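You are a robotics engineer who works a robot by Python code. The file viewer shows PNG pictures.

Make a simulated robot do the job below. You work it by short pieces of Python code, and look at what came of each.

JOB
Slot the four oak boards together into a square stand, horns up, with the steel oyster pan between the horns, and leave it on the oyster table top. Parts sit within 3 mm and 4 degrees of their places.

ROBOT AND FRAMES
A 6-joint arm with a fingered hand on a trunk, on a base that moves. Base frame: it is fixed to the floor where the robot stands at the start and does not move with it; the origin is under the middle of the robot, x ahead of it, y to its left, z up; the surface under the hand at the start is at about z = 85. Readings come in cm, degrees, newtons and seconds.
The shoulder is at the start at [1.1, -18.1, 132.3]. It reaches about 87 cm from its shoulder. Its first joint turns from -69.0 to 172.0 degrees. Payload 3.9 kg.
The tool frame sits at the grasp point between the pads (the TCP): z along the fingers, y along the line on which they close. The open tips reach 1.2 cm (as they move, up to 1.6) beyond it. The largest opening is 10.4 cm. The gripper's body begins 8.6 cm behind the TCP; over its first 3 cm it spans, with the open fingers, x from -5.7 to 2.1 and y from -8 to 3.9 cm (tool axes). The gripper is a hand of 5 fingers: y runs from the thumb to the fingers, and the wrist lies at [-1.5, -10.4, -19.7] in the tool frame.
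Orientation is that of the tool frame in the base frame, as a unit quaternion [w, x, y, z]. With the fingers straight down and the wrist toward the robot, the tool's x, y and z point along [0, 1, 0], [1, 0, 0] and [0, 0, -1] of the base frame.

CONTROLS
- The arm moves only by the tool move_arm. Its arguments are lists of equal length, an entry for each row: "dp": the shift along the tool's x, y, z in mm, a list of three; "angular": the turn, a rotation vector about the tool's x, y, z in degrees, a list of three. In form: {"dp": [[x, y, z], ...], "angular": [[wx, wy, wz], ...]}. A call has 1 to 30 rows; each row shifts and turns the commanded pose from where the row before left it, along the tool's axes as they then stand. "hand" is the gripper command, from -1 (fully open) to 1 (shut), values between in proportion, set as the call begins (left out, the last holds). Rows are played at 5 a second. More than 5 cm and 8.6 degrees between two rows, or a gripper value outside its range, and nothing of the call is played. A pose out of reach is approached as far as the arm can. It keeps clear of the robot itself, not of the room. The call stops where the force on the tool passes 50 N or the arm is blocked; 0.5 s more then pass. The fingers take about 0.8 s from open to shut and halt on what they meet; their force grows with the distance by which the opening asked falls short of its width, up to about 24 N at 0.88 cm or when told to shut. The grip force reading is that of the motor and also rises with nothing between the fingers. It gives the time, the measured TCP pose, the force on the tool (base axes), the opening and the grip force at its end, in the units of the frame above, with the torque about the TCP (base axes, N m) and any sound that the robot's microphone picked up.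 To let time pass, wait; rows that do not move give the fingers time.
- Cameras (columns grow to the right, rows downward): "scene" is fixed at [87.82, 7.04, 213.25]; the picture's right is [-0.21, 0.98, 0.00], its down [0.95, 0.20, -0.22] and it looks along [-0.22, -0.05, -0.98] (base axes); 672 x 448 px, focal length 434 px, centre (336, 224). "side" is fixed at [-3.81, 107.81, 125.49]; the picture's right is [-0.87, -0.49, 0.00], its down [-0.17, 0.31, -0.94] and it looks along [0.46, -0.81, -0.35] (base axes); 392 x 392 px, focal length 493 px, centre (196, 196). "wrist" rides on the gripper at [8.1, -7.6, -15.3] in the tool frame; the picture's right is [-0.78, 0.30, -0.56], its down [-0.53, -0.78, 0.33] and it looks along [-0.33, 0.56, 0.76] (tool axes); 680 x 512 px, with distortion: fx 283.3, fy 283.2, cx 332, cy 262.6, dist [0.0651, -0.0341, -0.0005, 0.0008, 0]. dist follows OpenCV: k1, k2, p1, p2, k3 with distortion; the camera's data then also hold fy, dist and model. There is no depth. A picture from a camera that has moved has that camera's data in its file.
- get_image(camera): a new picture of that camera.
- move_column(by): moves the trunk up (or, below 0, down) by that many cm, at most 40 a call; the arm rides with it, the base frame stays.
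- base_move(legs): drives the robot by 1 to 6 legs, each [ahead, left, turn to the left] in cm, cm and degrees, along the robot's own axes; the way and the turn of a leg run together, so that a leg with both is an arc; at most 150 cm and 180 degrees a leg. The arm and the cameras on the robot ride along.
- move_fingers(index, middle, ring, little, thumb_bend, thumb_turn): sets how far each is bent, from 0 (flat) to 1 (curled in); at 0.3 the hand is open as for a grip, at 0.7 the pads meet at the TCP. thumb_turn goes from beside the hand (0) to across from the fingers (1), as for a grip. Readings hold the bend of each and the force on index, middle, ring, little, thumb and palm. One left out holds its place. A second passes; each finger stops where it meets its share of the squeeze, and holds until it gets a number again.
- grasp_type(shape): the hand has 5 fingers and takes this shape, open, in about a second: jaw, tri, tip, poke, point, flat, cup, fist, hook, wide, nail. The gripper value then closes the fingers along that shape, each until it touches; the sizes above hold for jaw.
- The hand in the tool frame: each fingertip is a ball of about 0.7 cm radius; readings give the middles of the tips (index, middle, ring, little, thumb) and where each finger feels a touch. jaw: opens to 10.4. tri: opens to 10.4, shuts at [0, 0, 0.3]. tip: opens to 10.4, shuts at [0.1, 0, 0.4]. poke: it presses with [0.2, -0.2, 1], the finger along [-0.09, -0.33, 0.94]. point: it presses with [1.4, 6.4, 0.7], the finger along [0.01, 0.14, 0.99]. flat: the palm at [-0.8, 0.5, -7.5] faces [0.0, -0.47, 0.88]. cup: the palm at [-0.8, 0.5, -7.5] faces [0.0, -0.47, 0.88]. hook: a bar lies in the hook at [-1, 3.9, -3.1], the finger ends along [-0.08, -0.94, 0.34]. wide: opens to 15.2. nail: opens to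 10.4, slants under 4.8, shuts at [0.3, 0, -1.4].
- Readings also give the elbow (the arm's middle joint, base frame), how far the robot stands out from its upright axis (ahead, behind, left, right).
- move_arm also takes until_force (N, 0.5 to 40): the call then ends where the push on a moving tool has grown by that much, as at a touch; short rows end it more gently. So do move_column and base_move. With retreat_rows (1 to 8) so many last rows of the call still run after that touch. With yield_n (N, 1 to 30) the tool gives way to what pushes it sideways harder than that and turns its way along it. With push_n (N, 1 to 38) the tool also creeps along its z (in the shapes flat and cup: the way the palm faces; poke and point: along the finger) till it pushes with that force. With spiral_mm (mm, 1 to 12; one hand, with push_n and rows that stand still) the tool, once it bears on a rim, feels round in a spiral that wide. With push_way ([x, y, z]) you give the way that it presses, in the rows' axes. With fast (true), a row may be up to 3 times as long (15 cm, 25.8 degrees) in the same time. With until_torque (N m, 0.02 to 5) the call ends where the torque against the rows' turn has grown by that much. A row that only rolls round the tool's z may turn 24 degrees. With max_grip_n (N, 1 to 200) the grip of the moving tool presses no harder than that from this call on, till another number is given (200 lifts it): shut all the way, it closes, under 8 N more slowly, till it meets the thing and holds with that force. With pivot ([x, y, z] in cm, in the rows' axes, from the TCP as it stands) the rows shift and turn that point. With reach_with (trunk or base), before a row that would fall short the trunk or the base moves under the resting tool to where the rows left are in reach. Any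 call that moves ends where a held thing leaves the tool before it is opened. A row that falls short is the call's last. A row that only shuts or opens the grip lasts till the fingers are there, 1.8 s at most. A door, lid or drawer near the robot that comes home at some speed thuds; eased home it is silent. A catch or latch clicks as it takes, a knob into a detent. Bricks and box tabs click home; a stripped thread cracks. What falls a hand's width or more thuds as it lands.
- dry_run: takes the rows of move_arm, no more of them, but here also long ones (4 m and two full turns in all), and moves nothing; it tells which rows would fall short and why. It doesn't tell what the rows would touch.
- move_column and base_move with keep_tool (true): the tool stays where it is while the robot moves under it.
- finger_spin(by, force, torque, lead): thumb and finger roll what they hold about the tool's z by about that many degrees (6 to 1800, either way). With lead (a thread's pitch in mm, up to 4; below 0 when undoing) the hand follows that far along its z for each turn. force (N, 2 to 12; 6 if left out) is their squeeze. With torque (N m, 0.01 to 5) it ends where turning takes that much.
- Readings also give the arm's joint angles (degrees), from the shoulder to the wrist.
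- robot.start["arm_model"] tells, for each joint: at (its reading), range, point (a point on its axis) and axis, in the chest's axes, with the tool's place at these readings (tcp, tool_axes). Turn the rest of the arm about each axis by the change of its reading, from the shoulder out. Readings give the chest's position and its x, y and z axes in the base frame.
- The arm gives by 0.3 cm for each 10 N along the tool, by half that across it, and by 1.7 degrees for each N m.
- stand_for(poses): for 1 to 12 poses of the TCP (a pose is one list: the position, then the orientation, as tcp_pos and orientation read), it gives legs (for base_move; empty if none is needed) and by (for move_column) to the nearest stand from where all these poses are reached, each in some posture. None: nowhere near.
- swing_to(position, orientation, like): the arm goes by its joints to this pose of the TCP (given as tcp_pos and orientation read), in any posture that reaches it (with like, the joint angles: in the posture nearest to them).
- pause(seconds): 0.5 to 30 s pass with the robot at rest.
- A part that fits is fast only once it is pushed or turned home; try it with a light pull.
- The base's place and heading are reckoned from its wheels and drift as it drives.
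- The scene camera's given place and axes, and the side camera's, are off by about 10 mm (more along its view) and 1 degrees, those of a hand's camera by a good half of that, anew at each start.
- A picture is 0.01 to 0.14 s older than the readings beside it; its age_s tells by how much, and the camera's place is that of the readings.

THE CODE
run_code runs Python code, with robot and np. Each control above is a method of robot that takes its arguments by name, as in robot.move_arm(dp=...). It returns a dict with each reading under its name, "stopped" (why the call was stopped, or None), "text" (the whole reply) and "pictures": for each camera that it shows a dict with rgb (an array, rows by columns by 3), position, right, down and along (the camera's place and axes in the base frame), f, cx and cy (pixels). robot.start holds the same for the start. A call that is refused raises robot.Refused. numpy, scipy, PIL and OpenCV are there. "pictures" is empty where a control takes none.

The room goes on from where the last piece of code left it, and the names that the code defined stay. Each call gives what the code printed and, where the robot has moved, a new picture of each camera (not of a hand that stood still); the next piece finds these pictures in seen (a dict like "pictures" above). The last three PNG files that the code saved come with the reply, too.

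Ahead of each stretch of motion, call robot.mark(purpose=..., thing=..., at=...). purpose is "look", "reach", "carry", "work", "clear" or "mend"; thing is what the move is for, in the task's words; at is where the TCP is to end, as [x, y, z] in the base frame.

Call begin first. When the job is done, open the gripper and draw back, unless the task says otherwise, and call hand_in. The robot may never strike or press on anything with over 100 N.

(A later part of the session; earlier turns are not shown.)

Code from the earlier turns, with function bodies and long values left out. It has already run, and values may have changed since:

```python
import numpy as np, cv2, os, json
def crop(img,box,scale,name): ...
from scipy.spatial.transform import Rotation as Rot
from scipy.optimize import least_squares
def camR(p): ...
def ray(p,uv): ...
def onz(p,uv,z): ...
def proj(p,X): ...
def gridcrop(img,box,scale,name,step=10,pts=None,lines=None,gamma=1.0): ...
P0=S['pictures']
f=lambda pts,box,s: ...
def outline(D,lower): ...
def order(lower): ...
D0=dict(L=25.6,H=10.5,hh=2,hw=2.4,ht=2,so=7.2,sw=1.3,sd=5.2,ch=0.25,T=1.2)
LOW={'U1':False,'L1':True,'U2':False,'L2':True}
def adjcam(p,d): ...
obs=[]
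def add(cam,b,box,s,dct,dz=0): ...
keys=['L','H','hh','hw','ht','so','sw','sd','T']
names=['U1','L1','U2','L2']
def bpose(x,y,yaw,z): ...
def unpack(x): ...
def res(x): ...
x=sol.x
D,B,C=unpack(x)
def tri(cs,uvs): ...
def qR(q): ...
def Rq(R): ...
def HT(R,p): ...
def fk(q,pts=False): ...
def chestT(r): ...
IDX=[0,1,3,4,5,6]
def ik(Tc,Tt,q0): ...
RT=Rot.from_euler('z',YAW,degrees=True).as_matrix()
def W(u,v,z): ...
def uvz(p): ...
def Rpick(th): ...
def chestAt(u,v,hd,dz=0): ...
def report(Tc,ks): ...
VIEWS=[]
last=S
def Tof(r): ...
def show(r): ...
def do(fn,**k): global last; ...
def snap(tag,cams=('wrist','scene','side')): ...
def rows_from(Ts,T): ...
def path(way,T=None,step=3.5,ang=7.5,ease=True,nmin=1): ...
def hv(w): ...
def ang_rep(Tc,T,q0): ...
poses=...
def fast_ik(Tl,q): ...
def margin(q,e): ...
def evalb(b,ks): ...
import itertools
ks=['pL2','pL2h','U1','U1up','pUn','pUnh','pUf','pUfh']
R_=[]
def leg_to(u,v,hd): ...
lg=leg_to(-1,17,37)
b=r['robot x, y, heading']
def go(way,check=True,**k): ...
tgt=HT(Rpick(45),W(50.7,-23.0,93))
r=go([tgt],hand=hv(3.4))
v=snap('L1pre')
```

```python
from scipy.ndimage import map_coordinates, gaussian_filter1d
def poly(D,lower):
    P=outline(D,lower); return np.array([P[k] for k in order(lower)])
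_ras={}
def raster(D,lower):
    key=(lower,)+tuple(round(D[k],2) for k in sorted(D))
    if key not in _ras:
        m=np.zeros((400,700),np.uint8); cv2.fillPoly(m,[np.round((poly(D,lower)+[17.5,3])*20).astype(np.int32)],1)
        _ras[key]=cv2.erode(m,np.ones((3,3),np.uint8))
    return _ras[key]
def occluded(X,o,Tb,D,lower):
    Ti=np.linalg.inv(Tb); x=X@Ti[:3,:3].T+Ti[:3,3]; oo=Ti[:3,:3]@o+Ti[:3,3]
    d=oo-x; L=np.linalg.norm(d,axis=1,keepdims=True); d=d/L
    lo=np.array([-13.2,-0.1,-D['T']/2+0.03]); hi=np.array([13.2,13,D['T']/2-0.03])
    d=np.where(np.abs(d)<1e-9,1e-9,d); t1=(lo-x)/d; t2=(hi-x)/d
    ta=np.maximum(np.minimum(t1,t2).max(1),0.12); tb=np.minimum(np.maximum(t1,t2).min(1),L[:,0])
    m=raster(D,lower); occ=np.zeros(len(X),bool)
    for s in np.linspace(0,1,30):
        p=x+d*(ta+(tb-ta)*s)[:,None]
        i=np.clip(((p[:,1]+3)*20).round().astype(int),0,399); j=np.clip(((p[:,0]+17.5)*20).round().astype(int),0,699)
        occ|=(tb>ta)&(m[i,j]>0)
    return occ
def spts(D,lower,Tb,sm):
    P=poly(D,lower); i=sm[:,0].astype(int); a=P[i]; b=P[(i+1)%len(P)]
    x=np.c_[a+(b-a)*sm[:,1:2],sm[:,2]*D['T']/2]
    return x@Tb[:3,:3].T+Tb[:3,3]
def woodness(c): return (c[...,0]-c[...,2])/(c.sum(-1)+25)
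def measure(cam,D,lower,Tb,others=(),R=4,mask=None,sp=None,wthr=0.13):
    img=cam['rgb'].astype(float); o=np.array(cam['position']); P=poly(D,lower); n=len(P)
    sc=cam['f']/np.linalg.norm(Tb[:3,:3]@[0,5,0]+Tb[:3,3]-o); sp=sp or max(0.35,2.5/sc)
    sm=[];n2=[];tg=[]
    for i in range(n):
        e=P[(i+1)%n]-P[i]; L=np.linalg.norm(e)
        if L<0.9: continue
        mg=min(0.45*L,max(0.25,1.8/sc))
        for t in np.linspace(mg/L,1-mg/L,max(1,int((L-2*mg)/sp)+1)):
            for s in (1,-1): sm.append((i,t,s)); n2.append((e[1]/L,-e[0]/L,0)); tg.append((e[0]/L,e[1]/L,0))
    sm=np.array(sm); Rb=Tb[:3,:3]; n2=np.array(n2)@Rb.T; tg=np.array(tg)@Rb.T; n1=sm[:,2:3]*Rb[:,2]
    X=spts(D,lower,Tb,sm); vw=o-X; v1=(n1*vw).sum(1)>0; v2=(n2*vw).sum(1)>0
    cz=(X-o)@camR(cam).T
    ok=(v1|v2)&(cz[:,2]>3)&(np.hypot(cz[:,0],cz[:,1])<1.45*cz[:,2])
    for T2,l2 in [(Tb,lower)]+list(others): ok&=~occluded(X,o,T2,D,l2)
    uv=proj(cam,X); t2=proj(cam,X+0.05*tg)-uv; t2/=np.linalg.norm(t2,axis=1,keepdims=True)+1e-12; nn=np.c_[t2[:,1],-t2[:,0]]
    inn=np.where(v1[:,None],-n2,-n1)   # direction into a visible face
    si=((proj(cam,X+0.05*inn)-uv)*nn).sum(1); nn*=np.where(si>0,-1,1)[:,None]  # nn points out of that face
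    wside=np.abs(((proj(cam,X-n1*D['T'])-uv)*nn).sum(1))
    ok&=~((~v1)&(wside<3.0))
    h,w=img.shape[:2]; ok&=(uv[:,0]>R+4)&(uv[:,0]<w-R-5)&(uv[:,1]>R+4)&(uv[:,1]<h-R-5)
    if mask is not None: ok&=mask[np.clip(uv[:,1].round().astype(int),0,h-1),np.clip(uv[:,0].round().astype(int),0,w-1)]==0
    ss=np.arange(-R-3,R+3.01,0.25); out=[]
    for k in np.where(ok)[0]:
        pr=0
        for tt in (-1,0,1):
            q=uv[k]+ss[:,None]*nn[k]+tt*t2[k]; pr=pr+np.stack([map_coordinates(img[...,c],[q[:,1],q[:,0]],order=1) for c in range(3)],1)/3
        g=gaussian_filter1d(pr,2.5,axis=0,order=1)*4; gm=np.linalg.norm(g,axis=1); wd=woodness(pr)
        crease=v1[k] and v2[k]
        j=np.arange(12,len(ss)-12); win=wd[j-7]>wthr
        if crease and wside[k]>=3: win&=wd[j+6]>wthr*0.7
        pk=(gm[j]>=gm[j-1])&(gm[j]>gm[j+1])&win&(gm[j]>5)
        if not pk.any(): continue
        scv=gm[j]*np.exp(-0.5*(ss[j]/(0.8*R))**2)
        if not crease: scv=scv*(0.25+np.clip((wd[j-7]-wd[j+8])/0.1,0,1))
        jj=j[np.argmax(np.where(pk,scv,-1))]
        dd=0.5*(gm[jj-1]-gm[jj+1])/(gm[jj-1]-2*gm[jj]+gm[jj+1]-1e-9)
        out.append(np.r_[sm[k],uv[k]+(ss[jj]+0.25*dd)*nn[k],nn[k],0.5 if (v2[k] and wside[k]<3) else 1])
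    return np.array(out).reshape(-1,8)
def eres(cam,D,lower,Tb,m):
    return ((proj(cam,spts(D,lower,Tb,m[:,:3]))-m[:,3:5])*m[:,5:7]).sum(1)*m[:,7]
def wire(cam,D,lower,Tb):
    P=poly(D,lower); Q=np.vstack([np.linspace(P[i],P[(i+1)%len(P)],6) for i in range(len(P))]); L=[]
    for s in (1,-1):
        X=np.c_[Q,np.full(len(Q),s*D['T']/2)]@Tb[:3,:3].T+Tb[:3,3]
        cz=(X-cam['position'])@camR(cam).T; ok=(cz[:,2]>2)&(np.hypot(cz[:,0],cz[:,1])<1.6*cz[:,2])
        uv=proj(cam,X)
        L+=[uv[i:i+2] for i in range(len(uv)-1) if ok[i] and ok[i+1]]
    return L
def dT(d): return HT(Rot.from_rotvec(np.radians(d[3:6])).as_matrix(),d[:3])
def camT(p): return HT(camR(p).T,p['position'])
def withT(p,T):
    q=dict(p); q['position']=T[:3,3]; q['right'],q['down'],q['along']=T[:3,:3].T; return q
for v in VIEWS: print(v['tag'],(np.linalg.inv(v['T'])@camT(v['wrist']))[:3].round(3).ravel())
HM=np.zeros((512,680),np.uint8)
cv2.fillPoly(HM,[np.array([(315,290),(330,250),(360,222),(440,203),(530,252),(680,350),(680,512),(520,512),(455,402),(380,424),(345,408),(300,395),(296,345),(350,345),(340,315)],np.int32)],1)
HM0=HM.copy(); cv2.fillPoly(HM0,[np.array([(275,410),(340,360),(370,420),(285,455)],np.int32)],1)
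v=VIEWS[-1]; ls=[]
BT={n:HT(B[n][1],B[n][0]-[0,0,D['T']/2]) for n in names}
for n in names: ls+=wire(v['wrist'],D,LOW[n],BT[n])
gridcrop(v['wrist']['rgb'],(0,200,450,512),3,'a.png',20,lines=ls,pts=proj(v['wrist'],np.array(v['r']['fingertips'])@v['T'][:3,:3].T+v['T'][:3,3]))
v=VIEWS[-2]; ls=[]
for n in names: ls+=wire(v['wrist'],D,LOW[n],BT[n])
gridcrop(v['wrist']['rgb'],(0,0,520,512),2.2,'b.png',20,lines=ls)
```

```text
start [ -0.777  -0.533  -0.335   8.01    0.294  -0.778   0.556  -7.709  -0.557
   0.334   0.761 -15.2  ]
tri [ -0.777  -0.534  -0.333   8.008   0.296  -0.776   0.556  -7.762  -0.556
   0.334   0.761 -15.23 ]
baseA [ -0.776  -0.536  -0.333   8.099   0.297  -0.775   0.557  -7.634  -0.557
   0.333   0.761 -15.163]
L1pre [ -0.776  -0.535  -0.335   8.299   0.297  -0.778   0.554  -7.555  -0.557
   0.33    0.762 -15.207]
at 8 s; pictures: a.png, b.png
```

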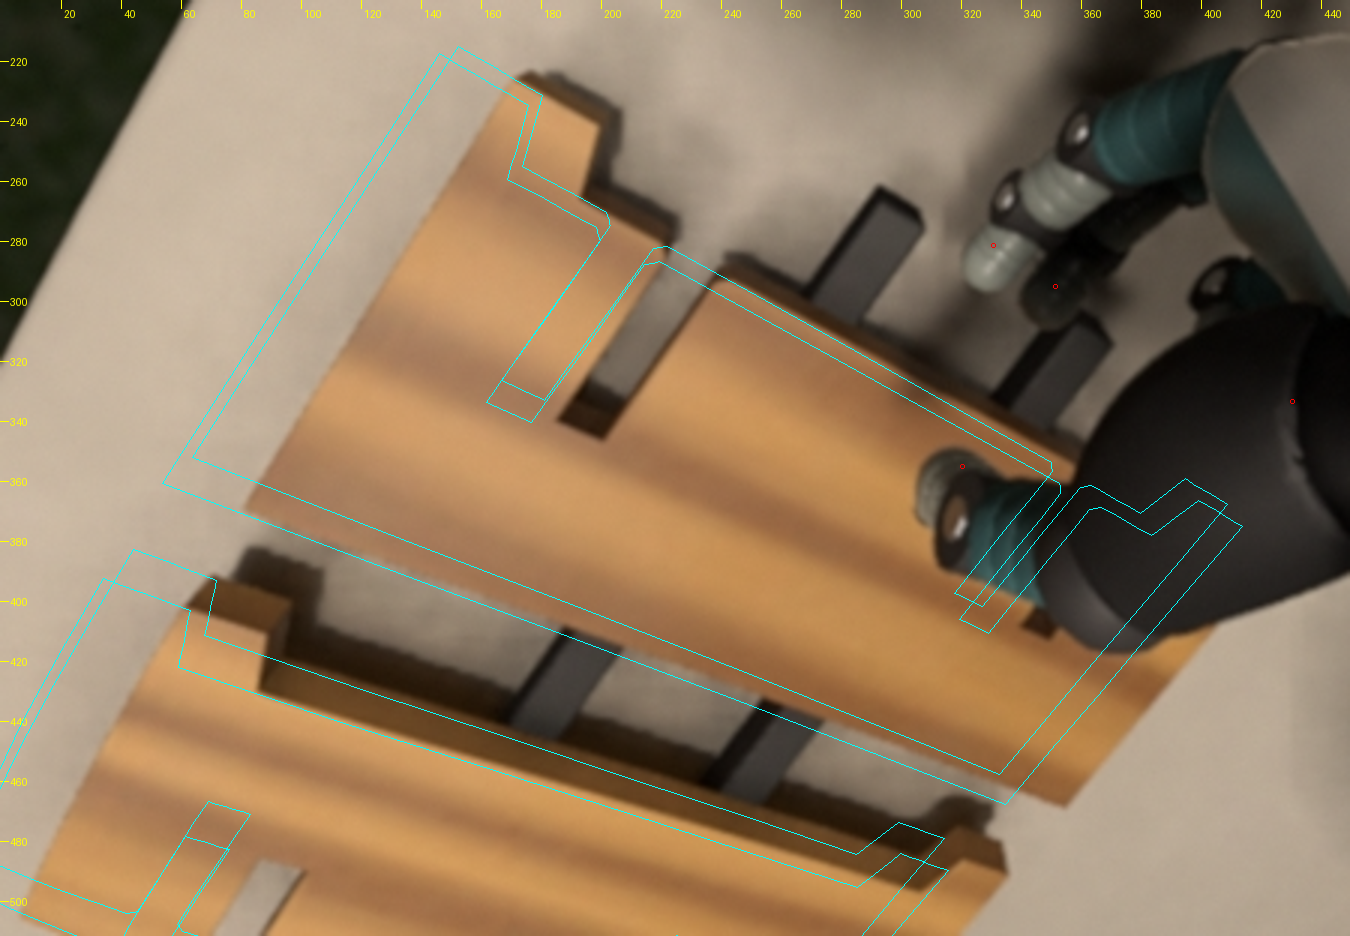

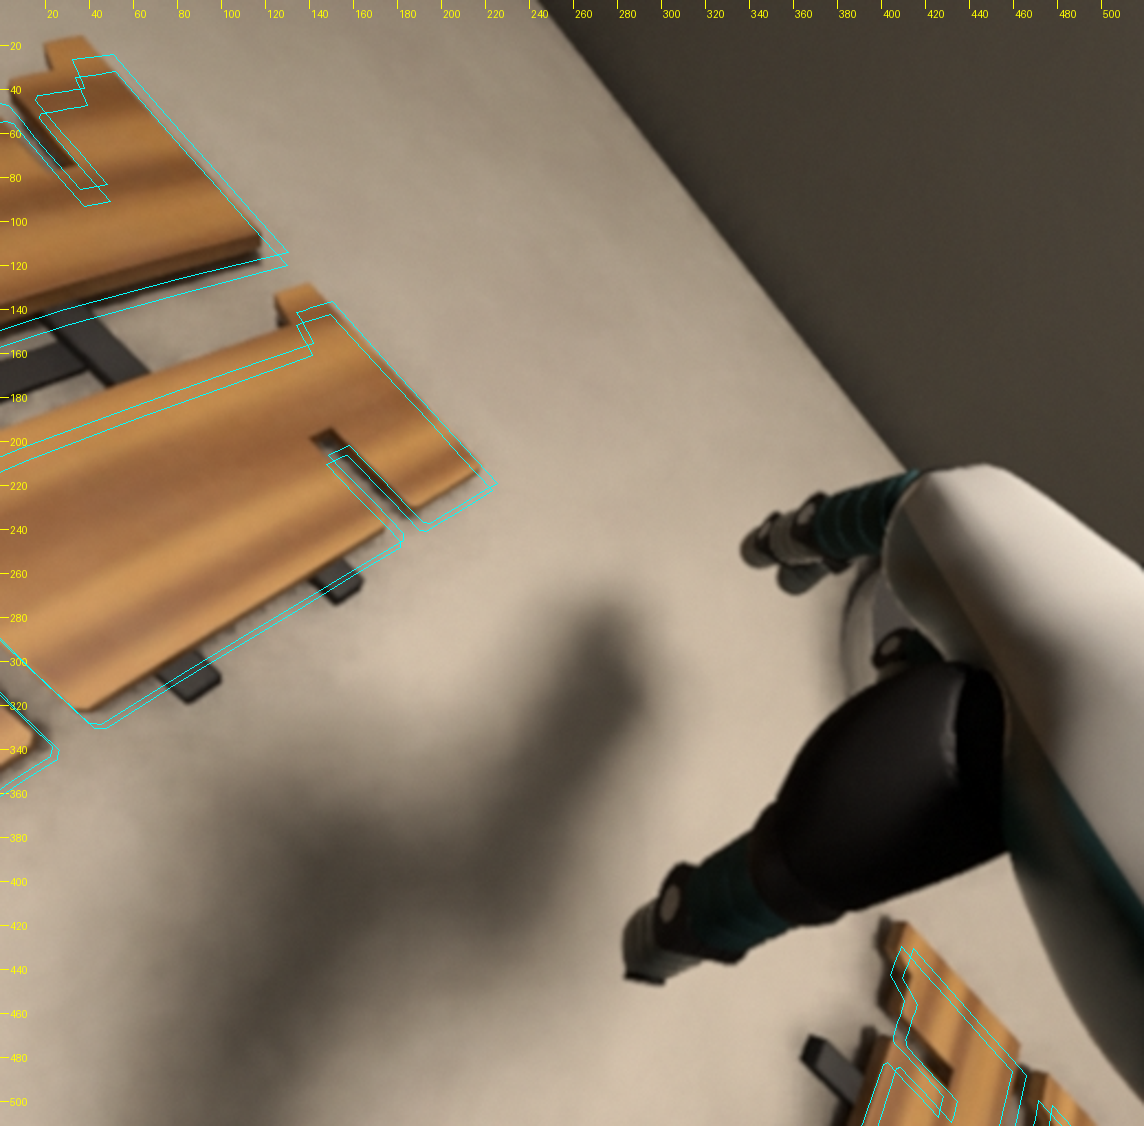

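```python
obs2=[]
def add2(vi,cam,b,box,s,dct,face=1):
    for k,vv in dct.items(): obs2.append((vi,cam,b,k,face,f([vv],box,s)[0]))
for cam,b,k,dz,uv in obs: obs2.append((0,cam,b,k,1-2*dz,uv))
add2(3,'wrist','L1',(0,200),3,dict(nbot=(243,510),fbot=(1066,807),ntipo=(514,80),ntipi=(598,125),nbase=(583,196),nso=(557,420),nsi=(604,440),fso=(1047,640)))
add2(3,'wrist','U1',(0,200),3,dict(ntipo=(187,604),ntipi=(266,633),nbase=(258,691),ftipo=(1008,877),ftipi=(962,858),nso=(258,859)))
add2(2,'wrist','U2',(0,0),2.2,dict(fbot=(480,466),ftipo=(310,283),ftipi=(275,295),fso=(332,428),fsi=(308,438)))
add2(2,'wrist','L2',(0,0),2.2,dict(fbot=(261,233),ftipo=(83,35),ftipi=(44,41)))
add2(2,'wrist','L1',(0,0),2.2,dict(ftipo=(906,922)))
BASEOF={0:0,1:0,2:1,3:1}
def baseT(d,r):
    x,y,h=r['robot x, y, heading']; c=np.array([x,y,0]); R=Rot.from_euler('z',d[2],degrees=True).as_matrix()
    return HT(R,c-R@c+[d[0],d[1],0])
NB=2
def unpack2(x):
    D=dict(D0); D.update(zip(keys,x[:9])); z=x[9]
    BT={n:HT(bpose(*x[10+3*i:13+3*i],z)[1],[x[10+3*i],x[11+3*i],z-D['T']/2]) for i,n in enumerate(names)}
    cal=dict(scene=dT(x[22:28]),side=dT(x[28:34]),wrist=dT(x[34:40]))
    be=[np.zeros(3)]+[x[40+3*i:43+3*i] for i in range(NB-1)]
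    def cam(vi,c):
        v=VIEWS[vi]; T=camT(v[c])@cal[c]
        if c=='wrist': T=baseT(be[BASEOF[vi]],v['r'])@T
        return withT(v[c],T)
    return D,BT,cal,be,cam
tipobs=[(3,0,f([(455,437)],(240,200),5)[0]),(3,1,f([(552,497)],(240,200),5)[0]),(1,0,f([(345,281)],(260,180),4)[0]),(1,1,f([(408,324)],(260,180),4)[0])]
EM=[]
def res2(x,wc=1,wt=1/2.):
    D,BT,cal,be,cam=unpack2(x); r=[]; cc={}
    def g(vi,c):
        if (vi,c) not in cc: cc[vi,c]=cam(vi,c)
        return cc[vi,c]
    if wc:
        for vi,c,b,k,fa,uv in obs2:
            a=outline(D,LOW[b])[k]; r+=list(wc*(proj(g(vi,c),BT[b][:3,:3]@[a[0],a[1],fa*D['T']/2]+BT[b][:3,3])[0]-uv)/0.6)
    for vi,c,b,m in EM: r+=list(eres(g(vi,c),D,LOW[b],BT[b],m)/0.6)
    for vi,i,uv in tipobs:
        v=VIEWS[vi]; r+=list(wt*(proj(withT(v['wrist'],camT(v['wrist'])@cal['wrist']),v['T'][:3,:3]@v['r']['fingertips'][i]+v['T'][:3,3])[0]-uv))
    r+=list(x[22:34]/1.0)+list(x[34:40]/0.55)+list(x[40:]/1.0)
    return np.array(r)
x2=np.r_[x[:22],np.zeros(18+3*(NB-1))]
def solve2(x2,**k):
    s=least_squares(res2,x2,loss='soft_l1',kwargs=k); x2=s.x; sd=np.sqrt(np.diag(np.linalg.inv(s.jac.T@s.jac)))
    print(dict(zip(keys,x2[:9].round(3).tolist())),'ztop',x2[9].round(2),sd[9].round(2)); print([uvz([a[0],a[1],0])[:2].round(2).tolist()+[round(a[2],2)] for a in x2[10:22].reshape(4,3)]); print(x2[22:40].reshape(3,6).round(2),sd[34:40].round(2),x2[40:].round(2),sd[40:].round(2),'rms',np.sqrt(np.mean(s.fun**2)).round(2))
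    return x2,s
x2,s=solve2(x2)
for it in range(2):
    D,BT,cal,be,cam=unpack2(x2); EM=[]
    for vi,c in [(0,'wrist'),(2,'wrist'),(3,'wrist'),(0,'scene'),(0,'side')]:
        for n in names:
            m=measure(cam(vi,c),D,LOW[n],BT[n],[(BT[k],LOW[k]) for k in names if k!=n],R=(3 if c=='wrist' else 1.5),mask=(HM0 if vi<3 else HM) if c=='wrist' else None)
            if len(m): EM.append((vi,c,n,m))
    x2,s=solve2(x2,wc=0.3)
D,BT,cal,be,cam=unpack2(x2)
for vi,c,b,m in EM: e=eres(cam(vi,c),D,LOW[b],BT[b],m); print(vi,c,b,len(m),np.median(np.abs(e)).round(2),np.mean(e).round(2))
ls=[]
for n in names: ls+=wire(cam(3,'wrist'),D,LOW[n],BT[n])
v=VIEWS[3]
gridcrop(v['wrist']['rgb'],(0,200,450,512),3,'a.png',20,lines=ls,pts=np.vstack([m[:,3:5] for vi,c,b,m in EM if vi==3]+[proj(withT(v['wrist'],camT(v['wrist'])@cal['wrist']),np.array(v['r']['fingertips'])@v['T'][:3,:3].T+v['T'][:3,3])]))
```

```text
{'L': 25.953, 'H': 10.946, 'hh': 1.788, 'hw': 2.494, 'ht': 1.948, 'so': 7.495, 'sw': 1.216, 'sd': 5.468, 'T': 1.057} ztop 88.19 0.38
[[51.09, -53.89, np.float64(19.78)], [51.09, -37.93, np.float64(19.97)], [50.94, 15.17, np.float64(19.85)], [50.92, 31.19, np.float64(19.84)]]
[[-0.06  0.19 -0.17  1.05  0.15 -0.1 ]
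 [ 0.29 -0.71 -0.83  0.12  0.51 -0.24]
 [-0.07 -0.39  0.03  0.06  0.26 -0.13]] [0.1  0.12 0.38 0.16 0.15 0.14] [-0.11  0.09 -1.26] [0.17 0.24 0.11] rms 0.62
code13:50: RuntimeWarning: invalid value encountered in cast
  if mask is not None: ok&=mask[np.clip(uv[:,1].round().astype(int),0,h-1),np.clip(uv[:,0].round().astype(int),0,w-1)]==0
{'L': 26.045, 'H': 11.008, 'hh': 1.803, 'hw': 2.506, 'ht': 1.993, 'so': 7.503, 'sw': 1.239, 'sd': 5.516, 'T': 1.15} ztop 88.19 0.29
[[51.16, -53.9, np.float64(19.9)], [51.13, -37.89, np.float64(19.9)], [51.03, 15.3, np.float64(20.02)], [51.03, 31.34, np.float64(20.0)]]
[[-0.01 -0.11 -0.35  0.89  0.17 -0.07]
 [ 0.22 -0.67 -1.07  0.09  0.48 -0.28]
 [ 0.01 -0.35  0.    0.1   0.1  -0.  ]] [0.04 0.09 0.32 0.06 0.04 0.06] [-0.08  0.26 -1.29] [0.11 0.13 0.04] rms 0.61
{'L': 26.034, 'H': 11.005, 'hh': 1.799, 'hw': 2.512, 'ht': 1.983, 'so': 7.496, 'sw': 1.238, 'sd': 5.518, 'T': 1.15} ztop 88.22 0.3
[[51.15, -53.88, np.float64(19.92)], [51.11, -37.88, np.float64(19.91)], [51.0, 15.3, np.float64(20.05)], [50.99, 31.33, np.float64(20.07)]]
[[-0.07 -0.14 -0.32  0.9   0.19 -0.09]
 [ 0.3  -0.72 -1.05  0.08  0.46 -0.31]
 [ 0.01 -0.34 -0.03  0.11  0.11 -0.01]] [0.04 0.09 0.32 0.06 0.04 0.06] [-0.09  0.26 -1.29] [0.11 0.13 0.03] rms 0.73
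0 wrist U1 277 0.12 -0.01
0 wrist L1 297 0.16 0.07
2 wrist U1 13 0.13 0.03
2 wrist L1 100 0.15 -0.19
2 wrist U2 203 0.15 -0.09
2 wrist L2 122 0.11 -0.11
3 wrist U1 207 0.07 -0.0
3 wrist L1 241 0.12 0.04
0 scene U1 119 0.08 0.02
0 scene L1 95 0.07 0.02
0 scene U2 114 0.08 0.01
0 scene L2 106 0.07 -0.0
0 side U1 134 0.19 -0.1
0 side L1 144 0.21 -0.11
0 side U2 229 0.15 0.0
0 side L2 285 0.13 0.01
at 8 s; pictures: a.png
```

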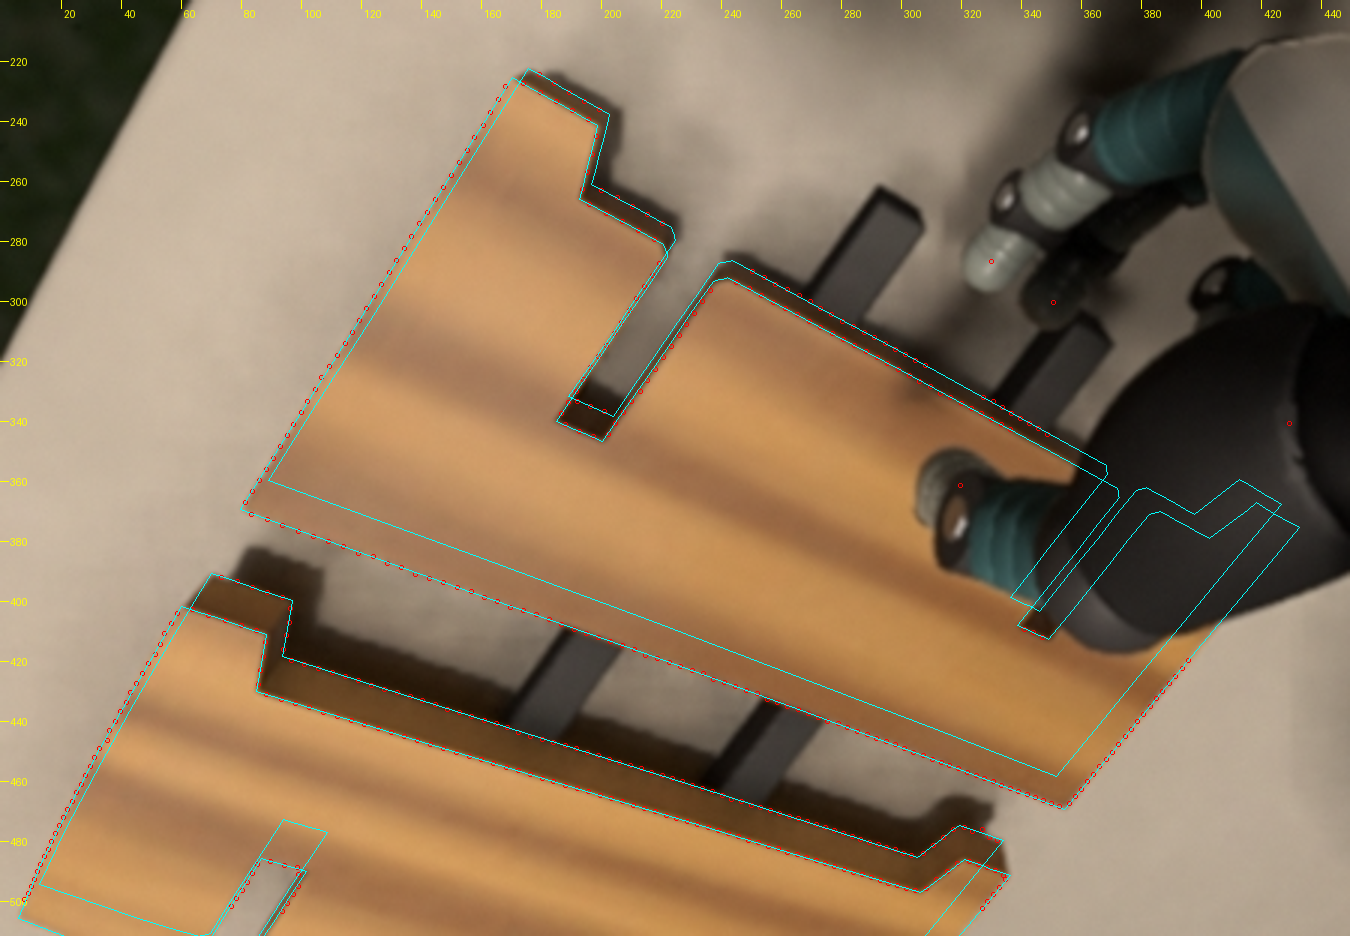

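```python
v=VIEWS[3]
camtool=withT(v['wrist'],np.linalg.inv(v['T'])@camT(v['wrist'])@cal['wrist'])
print(camT(camtool).round(3))
def onx(p,uv,x):
    r=ray(p,uv); o=np.array(p['position']); return o+r*((x-o[0])/r[:,0])[:,None]
for xx in (1.6,1.8): print(xx,onx(camtool,f([(590,215),(473,330)],(240,200),5),xx).round(2))
print('tips',onx(camtool,f([(455,437)],(240,200),5),1.0).round(2),onx(camtool,f([(552,497)],(240,200),5),-0.93).round(2))
print('mid DIP,PIP', onx(camtool,f([(625,410),(745,305)],(240,200),5),-0.93).round(2))
print('thumb IP', onx(camtool,f([(392,865)],(240,200),5),0.8).round(2))
gridcrop(v['wrist']['rgb'],(260,240,410,350),8,'a.png',10,gamma=0.45)
gridcrop(v['side']['rgb'],(175,110,235,180),14,'b.png',10,gamma=0.5)
gridcrop(v['scene']['rgb'],(295,170,365,235),14,'c.png',10,gamma=0.5)
```

```text
[[ -0.775  -0.536  -0.336   8.487]
 [  0.296  -0.777   0.556  -7.302]
 [ -0.559   0.331   0.76  -15.349]
 [  0.      0.      0.      1.   ]]
1.6 [[ 1.6   4.65 -2.48]
 [ 1.6   3.62 -0.27]]
1.8 [[ 1.8   4.31 -2.85]
 [ 1.8   3.31 -0.71]]
tips [[1.   2.37 0.35]] [[-0.93  2.58  0.6 ]]
mid DIP,PIP [[-0.93  3.71 -0.65]
 [-0.93  4.73 -2.81]]
thumb IP [[ 0.8  -3.6  -1.37]]
at 8 s; pictures: a.png, b.png, c.png
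```

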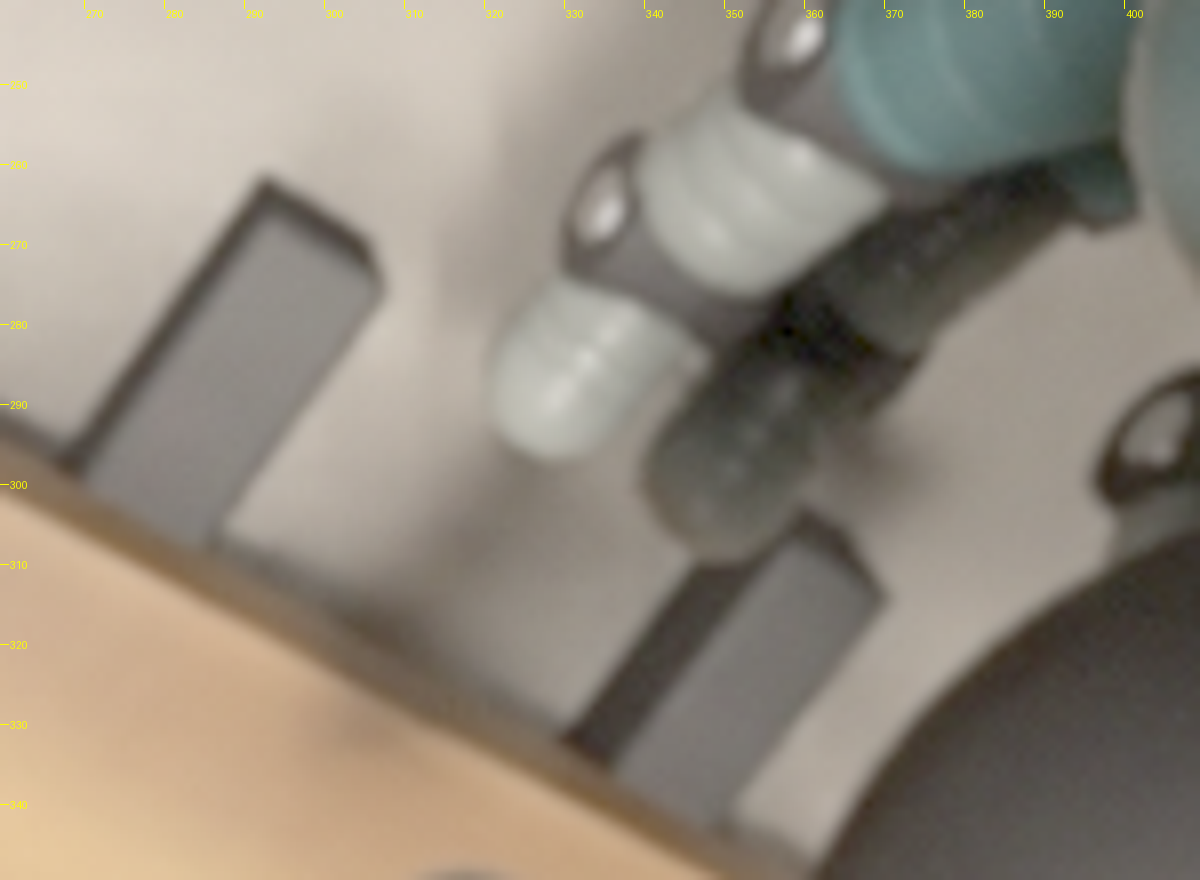

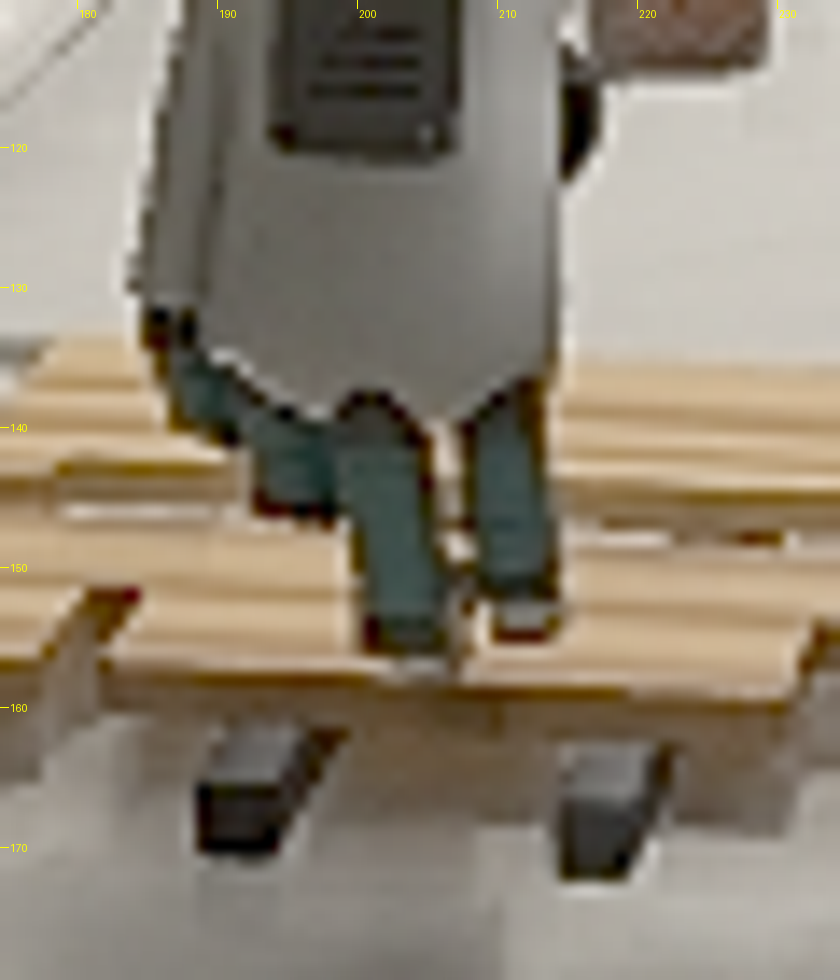

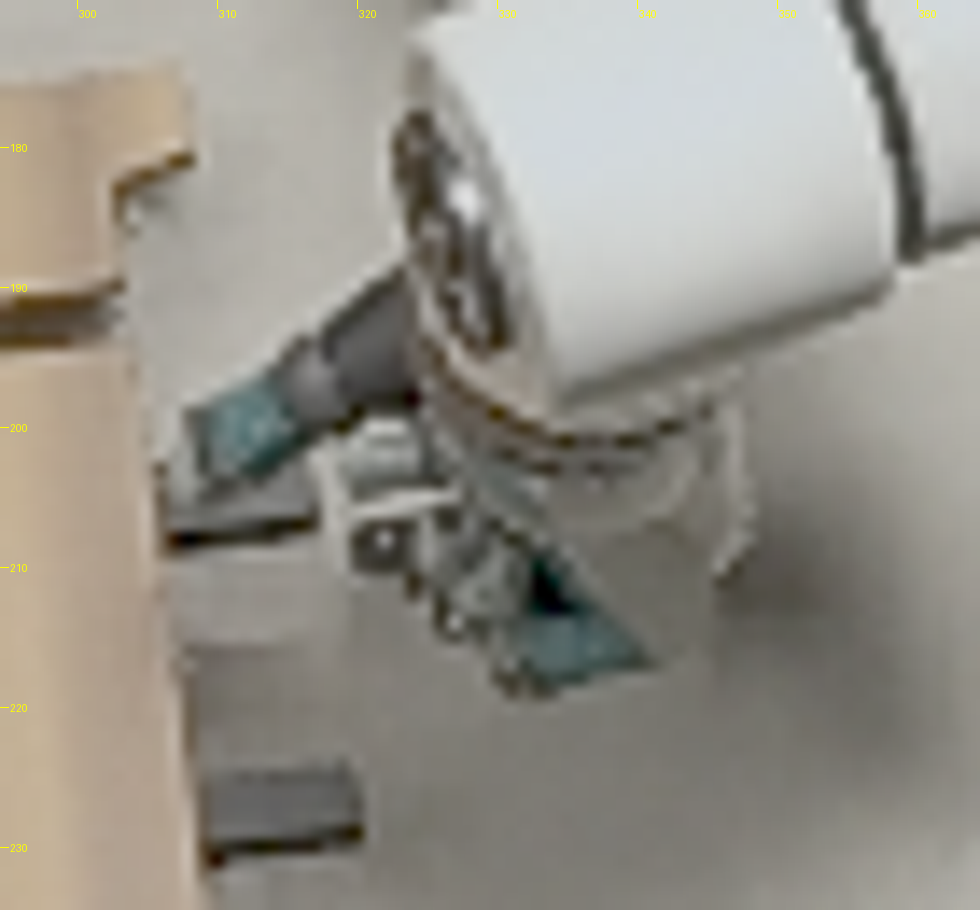

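```python
gridcrop(P0['side']['rgb'],(95,285,180,330),14,'a.png',5,gamma=0.6)
gridcrop(P0['wrist']['rgb'],(5,110,105,215),11,'b.png',5,gamma=0.6)
cs,cd,cw=cam(0,'scene'),cam(0,'side'),cam(0,'wrist')
print(tri([cs,cd],[(545,127),(273,367)]),tri([cs,cd,cw],[(188,172),f([(1168,141)],(20,110),4.5)[0],(341,380)]),tri([cs,cd,cw],[(202,417),f([(258,99)],(20,110),4.5)[0],(342,66)]))
```

```text
[11.45677109 60.11786333 85.0972864 ] [ 50.4917208  -47.87197533  85.30276935] [118.29339865 -23.66729071  85.11330275]
at 8 s; pictures: a.png, b.png
```

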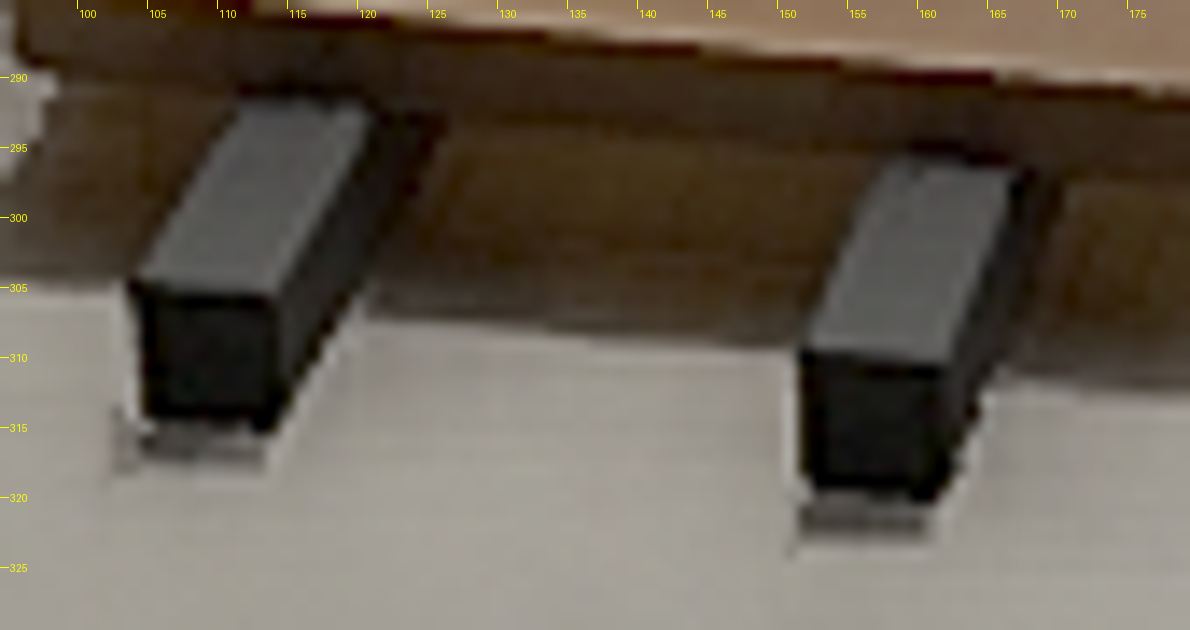

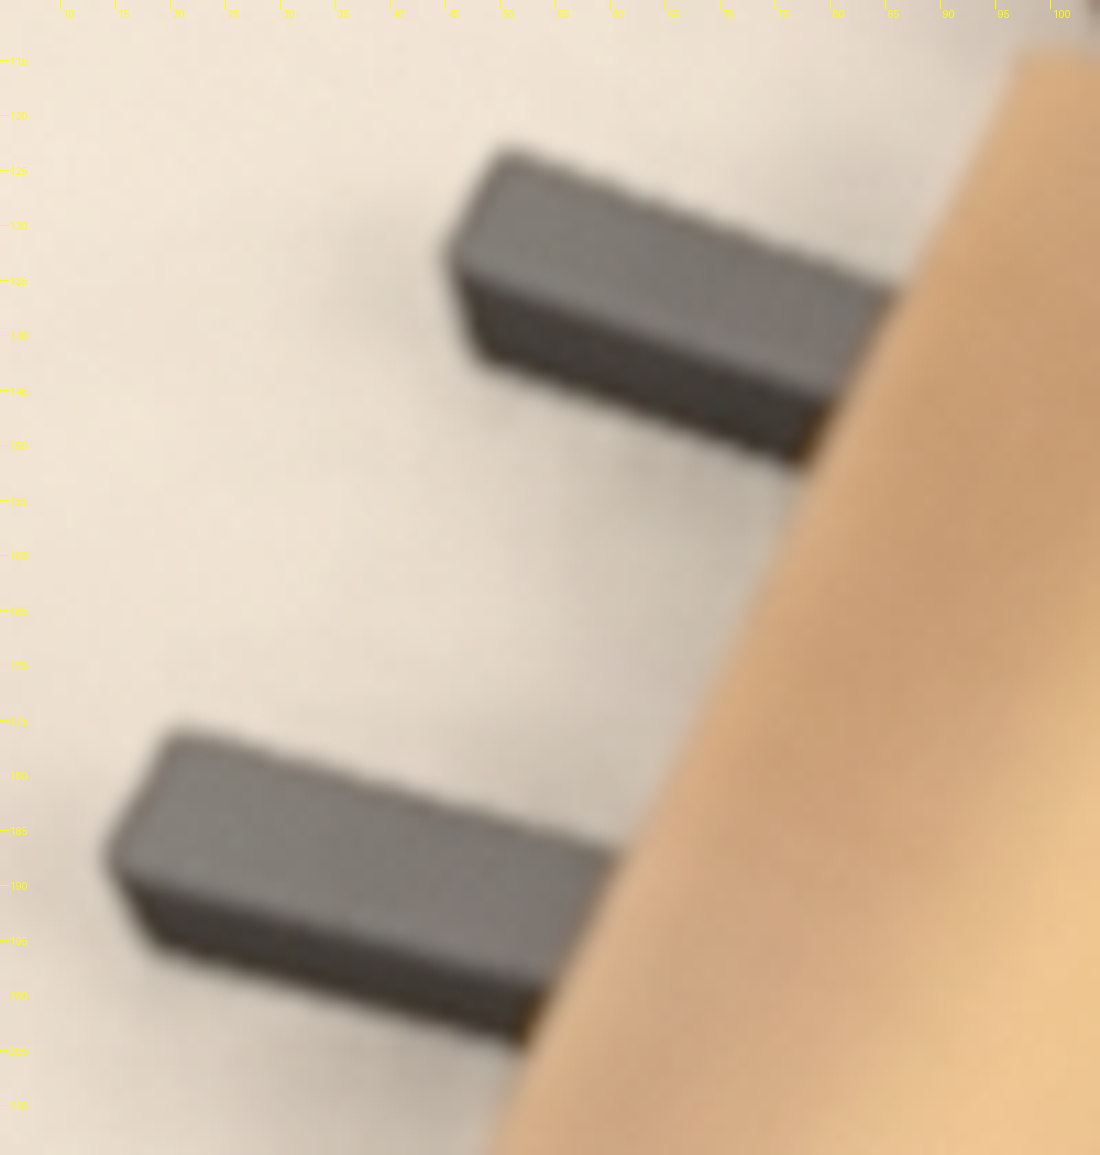

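```python
D=dict(L=26,H=11,hh=1.8,hw=2.5,ht=2.0,so=7.5,sw=1.25,sd=5.5,ch=0.25,T=1.17)
CAL=dict(cal); BT0=dict(BT)
XS=[np.linalg.inv(v['T'])@camT(v['wrist']) for v in VIEWS]
def Xn():
    return HT(Rot.from_matrix([a[:3,:3] for a in XS]).mean().as_matrix(),np.mean([a[:3,3] for a in XS]+[[8.1,-7.6,-15.3]]*4,axis=0))
def ccam(v,c): return withT(v[c],camT(v[c])@CAL[c])
def TCP(v): return camT(v['wrist'])@np.linalg.inv(Xn())
def snap(tag,cams=('wrist','scene','side')):
    v=dict(tag=tag,T=Tof(last),r={a:b for a,b in last.items() if a!='pictures'})
    for c in cams: v[c]=robot.get_image(camera=c)['pictures'][c]
    VIEWS.append(v); XS.append(np.linalg.inv(v['T'])@camT(v['wrist'])); return v
def fitboard(cams,lower,Tb,mode='free',others=(),Rs=(6,3,2),masks=None,prior=None,verbose=True,wts=None):
    # cams: list of camera dicts; mode free / flat (x,y,yaw about world z + z)
    masks=masks or [None]*len(cams); wts=wts or [1]*len(cams)
    def app(Tb,d):
        if mode=='free': return Tb@dT(d)
        c=Tb[:3,3]; R=Rot.from_euler('z',d[3],degrees=True).as_matrix(); return HT(R@Tb[:3,:3],c+d[:3])
    n=6 if mode=='free' else 4
    for R in Rs:
        ms=[measure(c,D,lower,Tb,others,R=(R if 'dist' in c else max(1.5,R/2.5)),mask=mk) for c,mk in zip(cams,masks)]
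        fn=lambda d:np.concatenate([eres(c,D,lower,app(Tb,d),m)*w/0.3 for c,m,w in zip(cams,ms,wts) if len(m)]+[d/np.array(prior if prior is not None else [2]*3+[10]*(n-3))])
        s=least_squares(fn,np.zeros(n),loss='cauchy' if R<=4 else 'soft_l1'); Tb=app(Tb,s.x)
    if verbose: print('fit n',[len(m) for m in ms],'med',[np.median(np.abs(eres(c,D,lower,Tb,m))).round(2) if len(m) else None for c,m in zip(cams,ms)],'sd',np.sqrt(np.diag(np.linalg.inv(s.jac.T@s.jac))).round(3))
    return Tb,ms
def desc(T): 
    return 'uvz %s rot %s'%(uvz(T[:3,3]).round(2),np.degrees(Rot.from_matrix(RT.T@T[:3,:3]).as_rotvec()).round(2))
v=VIEWS[3]; BE=baseT(be[1],v['r'])
Bi=np.linalg.inv(BE)
Tb,ms=fitboard([ccam(v,'wrist')],True,Bi@BT0['L1'],'flat',masks=[HM]); print(desc(Tb))
def scoop_pose(Tb,b,z,th,ft):
    # fingertip middle at board coordinate b (from the bottom edge), height z
    R=Tb[:3,:3]@RT.T@Rpick(th); p=Tb[:3,3]+b*Tb[:3,1]; p[2]=z
    return HT(R,p-R@ft)
ft=np.mean(v['r']['fingertips'][:2],axis=0)
Tnow=TCP(v); print(desc(Tnow),uvz(Tnow[:3,:3]@ft+Tnow[:3,3]))
A=scoop_pose(Tb,12.5,86.7,45,ft)
robot.mark(purpose='reach',thing='first lower oak board',at=[float(a) for a in scoop_pose(Tb,9.5,86,45,ft)[:3,3]])
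r=do('move_arm',**path([A],T=Tnow,step=1.6,nmin=4))
r=do('move_arm',**path([scoop_pose(Tb,12.5,85.5,45,ft)],T=A,step=0.12,ease=False),until_force=1.5)
print(r['text'])
v=snap('L1touch'); Tnow=TCP(v); print(desc(Tnow),uvz(Tnow[:3,:3]@ft+Tnow[:3,3]))
```

```text
fit n [242] med [np.float64(0.13)] sd [0.004 0.006 0.007 0.024]
uvz [ 52.33 -36.95  87.66] rot [0.   0.   1.45]
uvz [ 50.59 -22.86  92.87] rot [ 2.0000e-02 -1.6651e+02  6.8300e+01] [ 50.55436145 -21.44846547  90.8635841 ]
stop: None | t 9.1 uvz [ 52.45 -25.91  88.96] F [0.8, 0.5, -0.5] M [0.01, 0.04, 0.01] gap 3.52 grip 0.1 ff [0.0, 0.0, 0.0, 0.1, 0.0, 0.0] q [18.1, 39.0, 0.0, 75.4, 28.9, -97.3, -83.2]
stop: stopped in row 9: the force on the tool changed by as much as was asked; the commanded pose now lies on the row's line, as far along as the tool got | t 11.4 uvz [ 52.32 -25.86  88.06] F [0.5, 0.0, 1.1] M [0.0, 0.03, 0.0] gap 3.45 grip 0.0 ff [0.1, 0.6, 0.1, 0.0, 0.0, 0.0] q [18.0, 38.4, 0.0, 74.0, 28.2, -95.9, -83.7]
t: 11.4
tcp_pos: [57.99, -6.63, 88.06]
orientation: [0.071, -0.17, 0.908, -0.376]
ft_force: [0.5, 0.0, 1.1]
torque: [0.0, 0.03, 0.0]
finger_gap: 3.45
grasp_force: 0.0
shape: tri
bend: [0.56, 0.57, 0.95, 0.96, 0.56, 1.0]
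finger forces: [0.1, 0.6, 0.1, 0.0, 0.0, 0.0]
fingertips: [[1.0, 2.42, 0.43], [-0.93, 2.41, 0.44], [-2.57, -0.69, -5.54], [-3.59, -0.77, -6.23], [-0.01, -2.52, 0.31]]
touch: [-, [-0.83, 4.3, -0.16], -, -, -]
joint angles: [18.0, 38.4, 0.0, 74.0, 28.2, -95.9, -83.7]
elbow: [26.45, -7.26, 108.55]
joints allow a turn about the tool's z of: [220.0, -50.0]
trunk travel left (down, up): [-42.5, 3.2]
robot x, y, heading: [-6.67, 15.82, 37.9]
stands out: [45.3, 30.9, 28.4, 60.9]
chest position: [-8.84, 13.88, 132.07]
chest axes: [[0.7866, 0.6174, -0.004], [-0.6174, 0.7866, 0.0037], [0.0054, -0.0004, 1.0]]
stopped in row 9: the force on the tool changed by as much as was asked; the commanded pose now lies on the row's line, as far along as the tool got
uvz [ 52.34 -25.9   88.09] rot [ -2.06 165.71 -68.61] [ 52.2686919  -24.49653056  86.07207673]
at 11 s; pictures: scene, wrist, side
```

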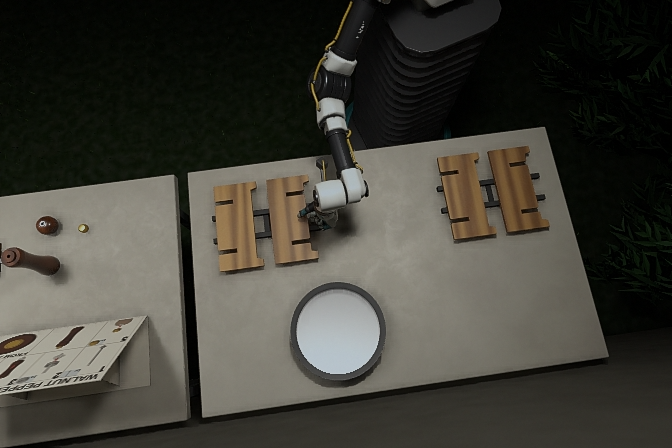

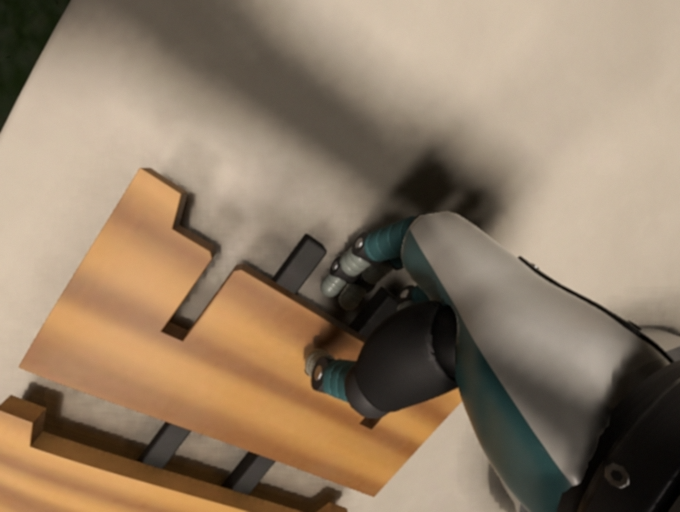

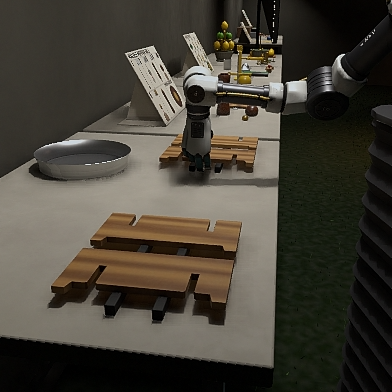

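```python
Tb,ms=fitboard([ccam(v,'wrist')],True,Tb,'flat',masks=[HM]); print(desc(Tb))
A=scoop_pose(Tb,11.8,86.15,45,ft); A2=scoop_pose(Tb,9.45,86.15,45,ft)
r=do('move_arm',**path([A,A2],T=Tnow,step=0.6))
print([l for l in r['text'].split('\n') if 'touch' in l])
v=snap('L1under'); Tnow=TCP(v); print(desc(Tnow),uvz(Tnow[:3,:3]@ft+Tnow[:3,3]))
Tb2,ms=fitboard([ccam(v,'wrist')],True,Tb,'free',masks=[HM]); print(desc(Tb2))
print('tip in board',(np.linalg.inv(Tb2)@Tnow@np.r_[ft,1]).round(2))
gridcrop(v['wrist']['rgb'],(240,200,480,440),5,'c.png',20,gamma=0.7)
```

```text
fit n [240] med [np.float64(0.11)] sd [0.003 0.004 0.004 0.018]
uvz [ 52.48 -36.89  87.83] rot [0.   0.   1.55]
stop: None | t 13.3 uvz [ 52.25 -28.74  88.06] F [-0.6, 0.5, -0.9] M [-0.01, -0.02, 0.0] gap 3.57 grip 0.0 ff [1.2, 0.0, 0.0, 0.1, 0.0, 0.0] q [18.0, 41.1, 0.0, 71.0, 30.2, -93.7, -86.4]
['touch: [[0.83, 2.55, -0.87], -, -, -, -]']
uvz [ 52.32 -28.78  88.14] rot [ -2.73 165.4  -69.16] [ 52.23402958 -27.40034651  86.11546631]
fit n [210] med [np.float64(0.12)] sd [0.004 0.004 0.005 0.079 0.034 0.027]
uvz [ 52.56 -37.32  87.76] rot [ 0.6  -0.02  1.4 ]
tip in board [-0.09  9.91 -1.75  1.  ]
at 13 s; pictures: scene, wrist, side, c.png
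```

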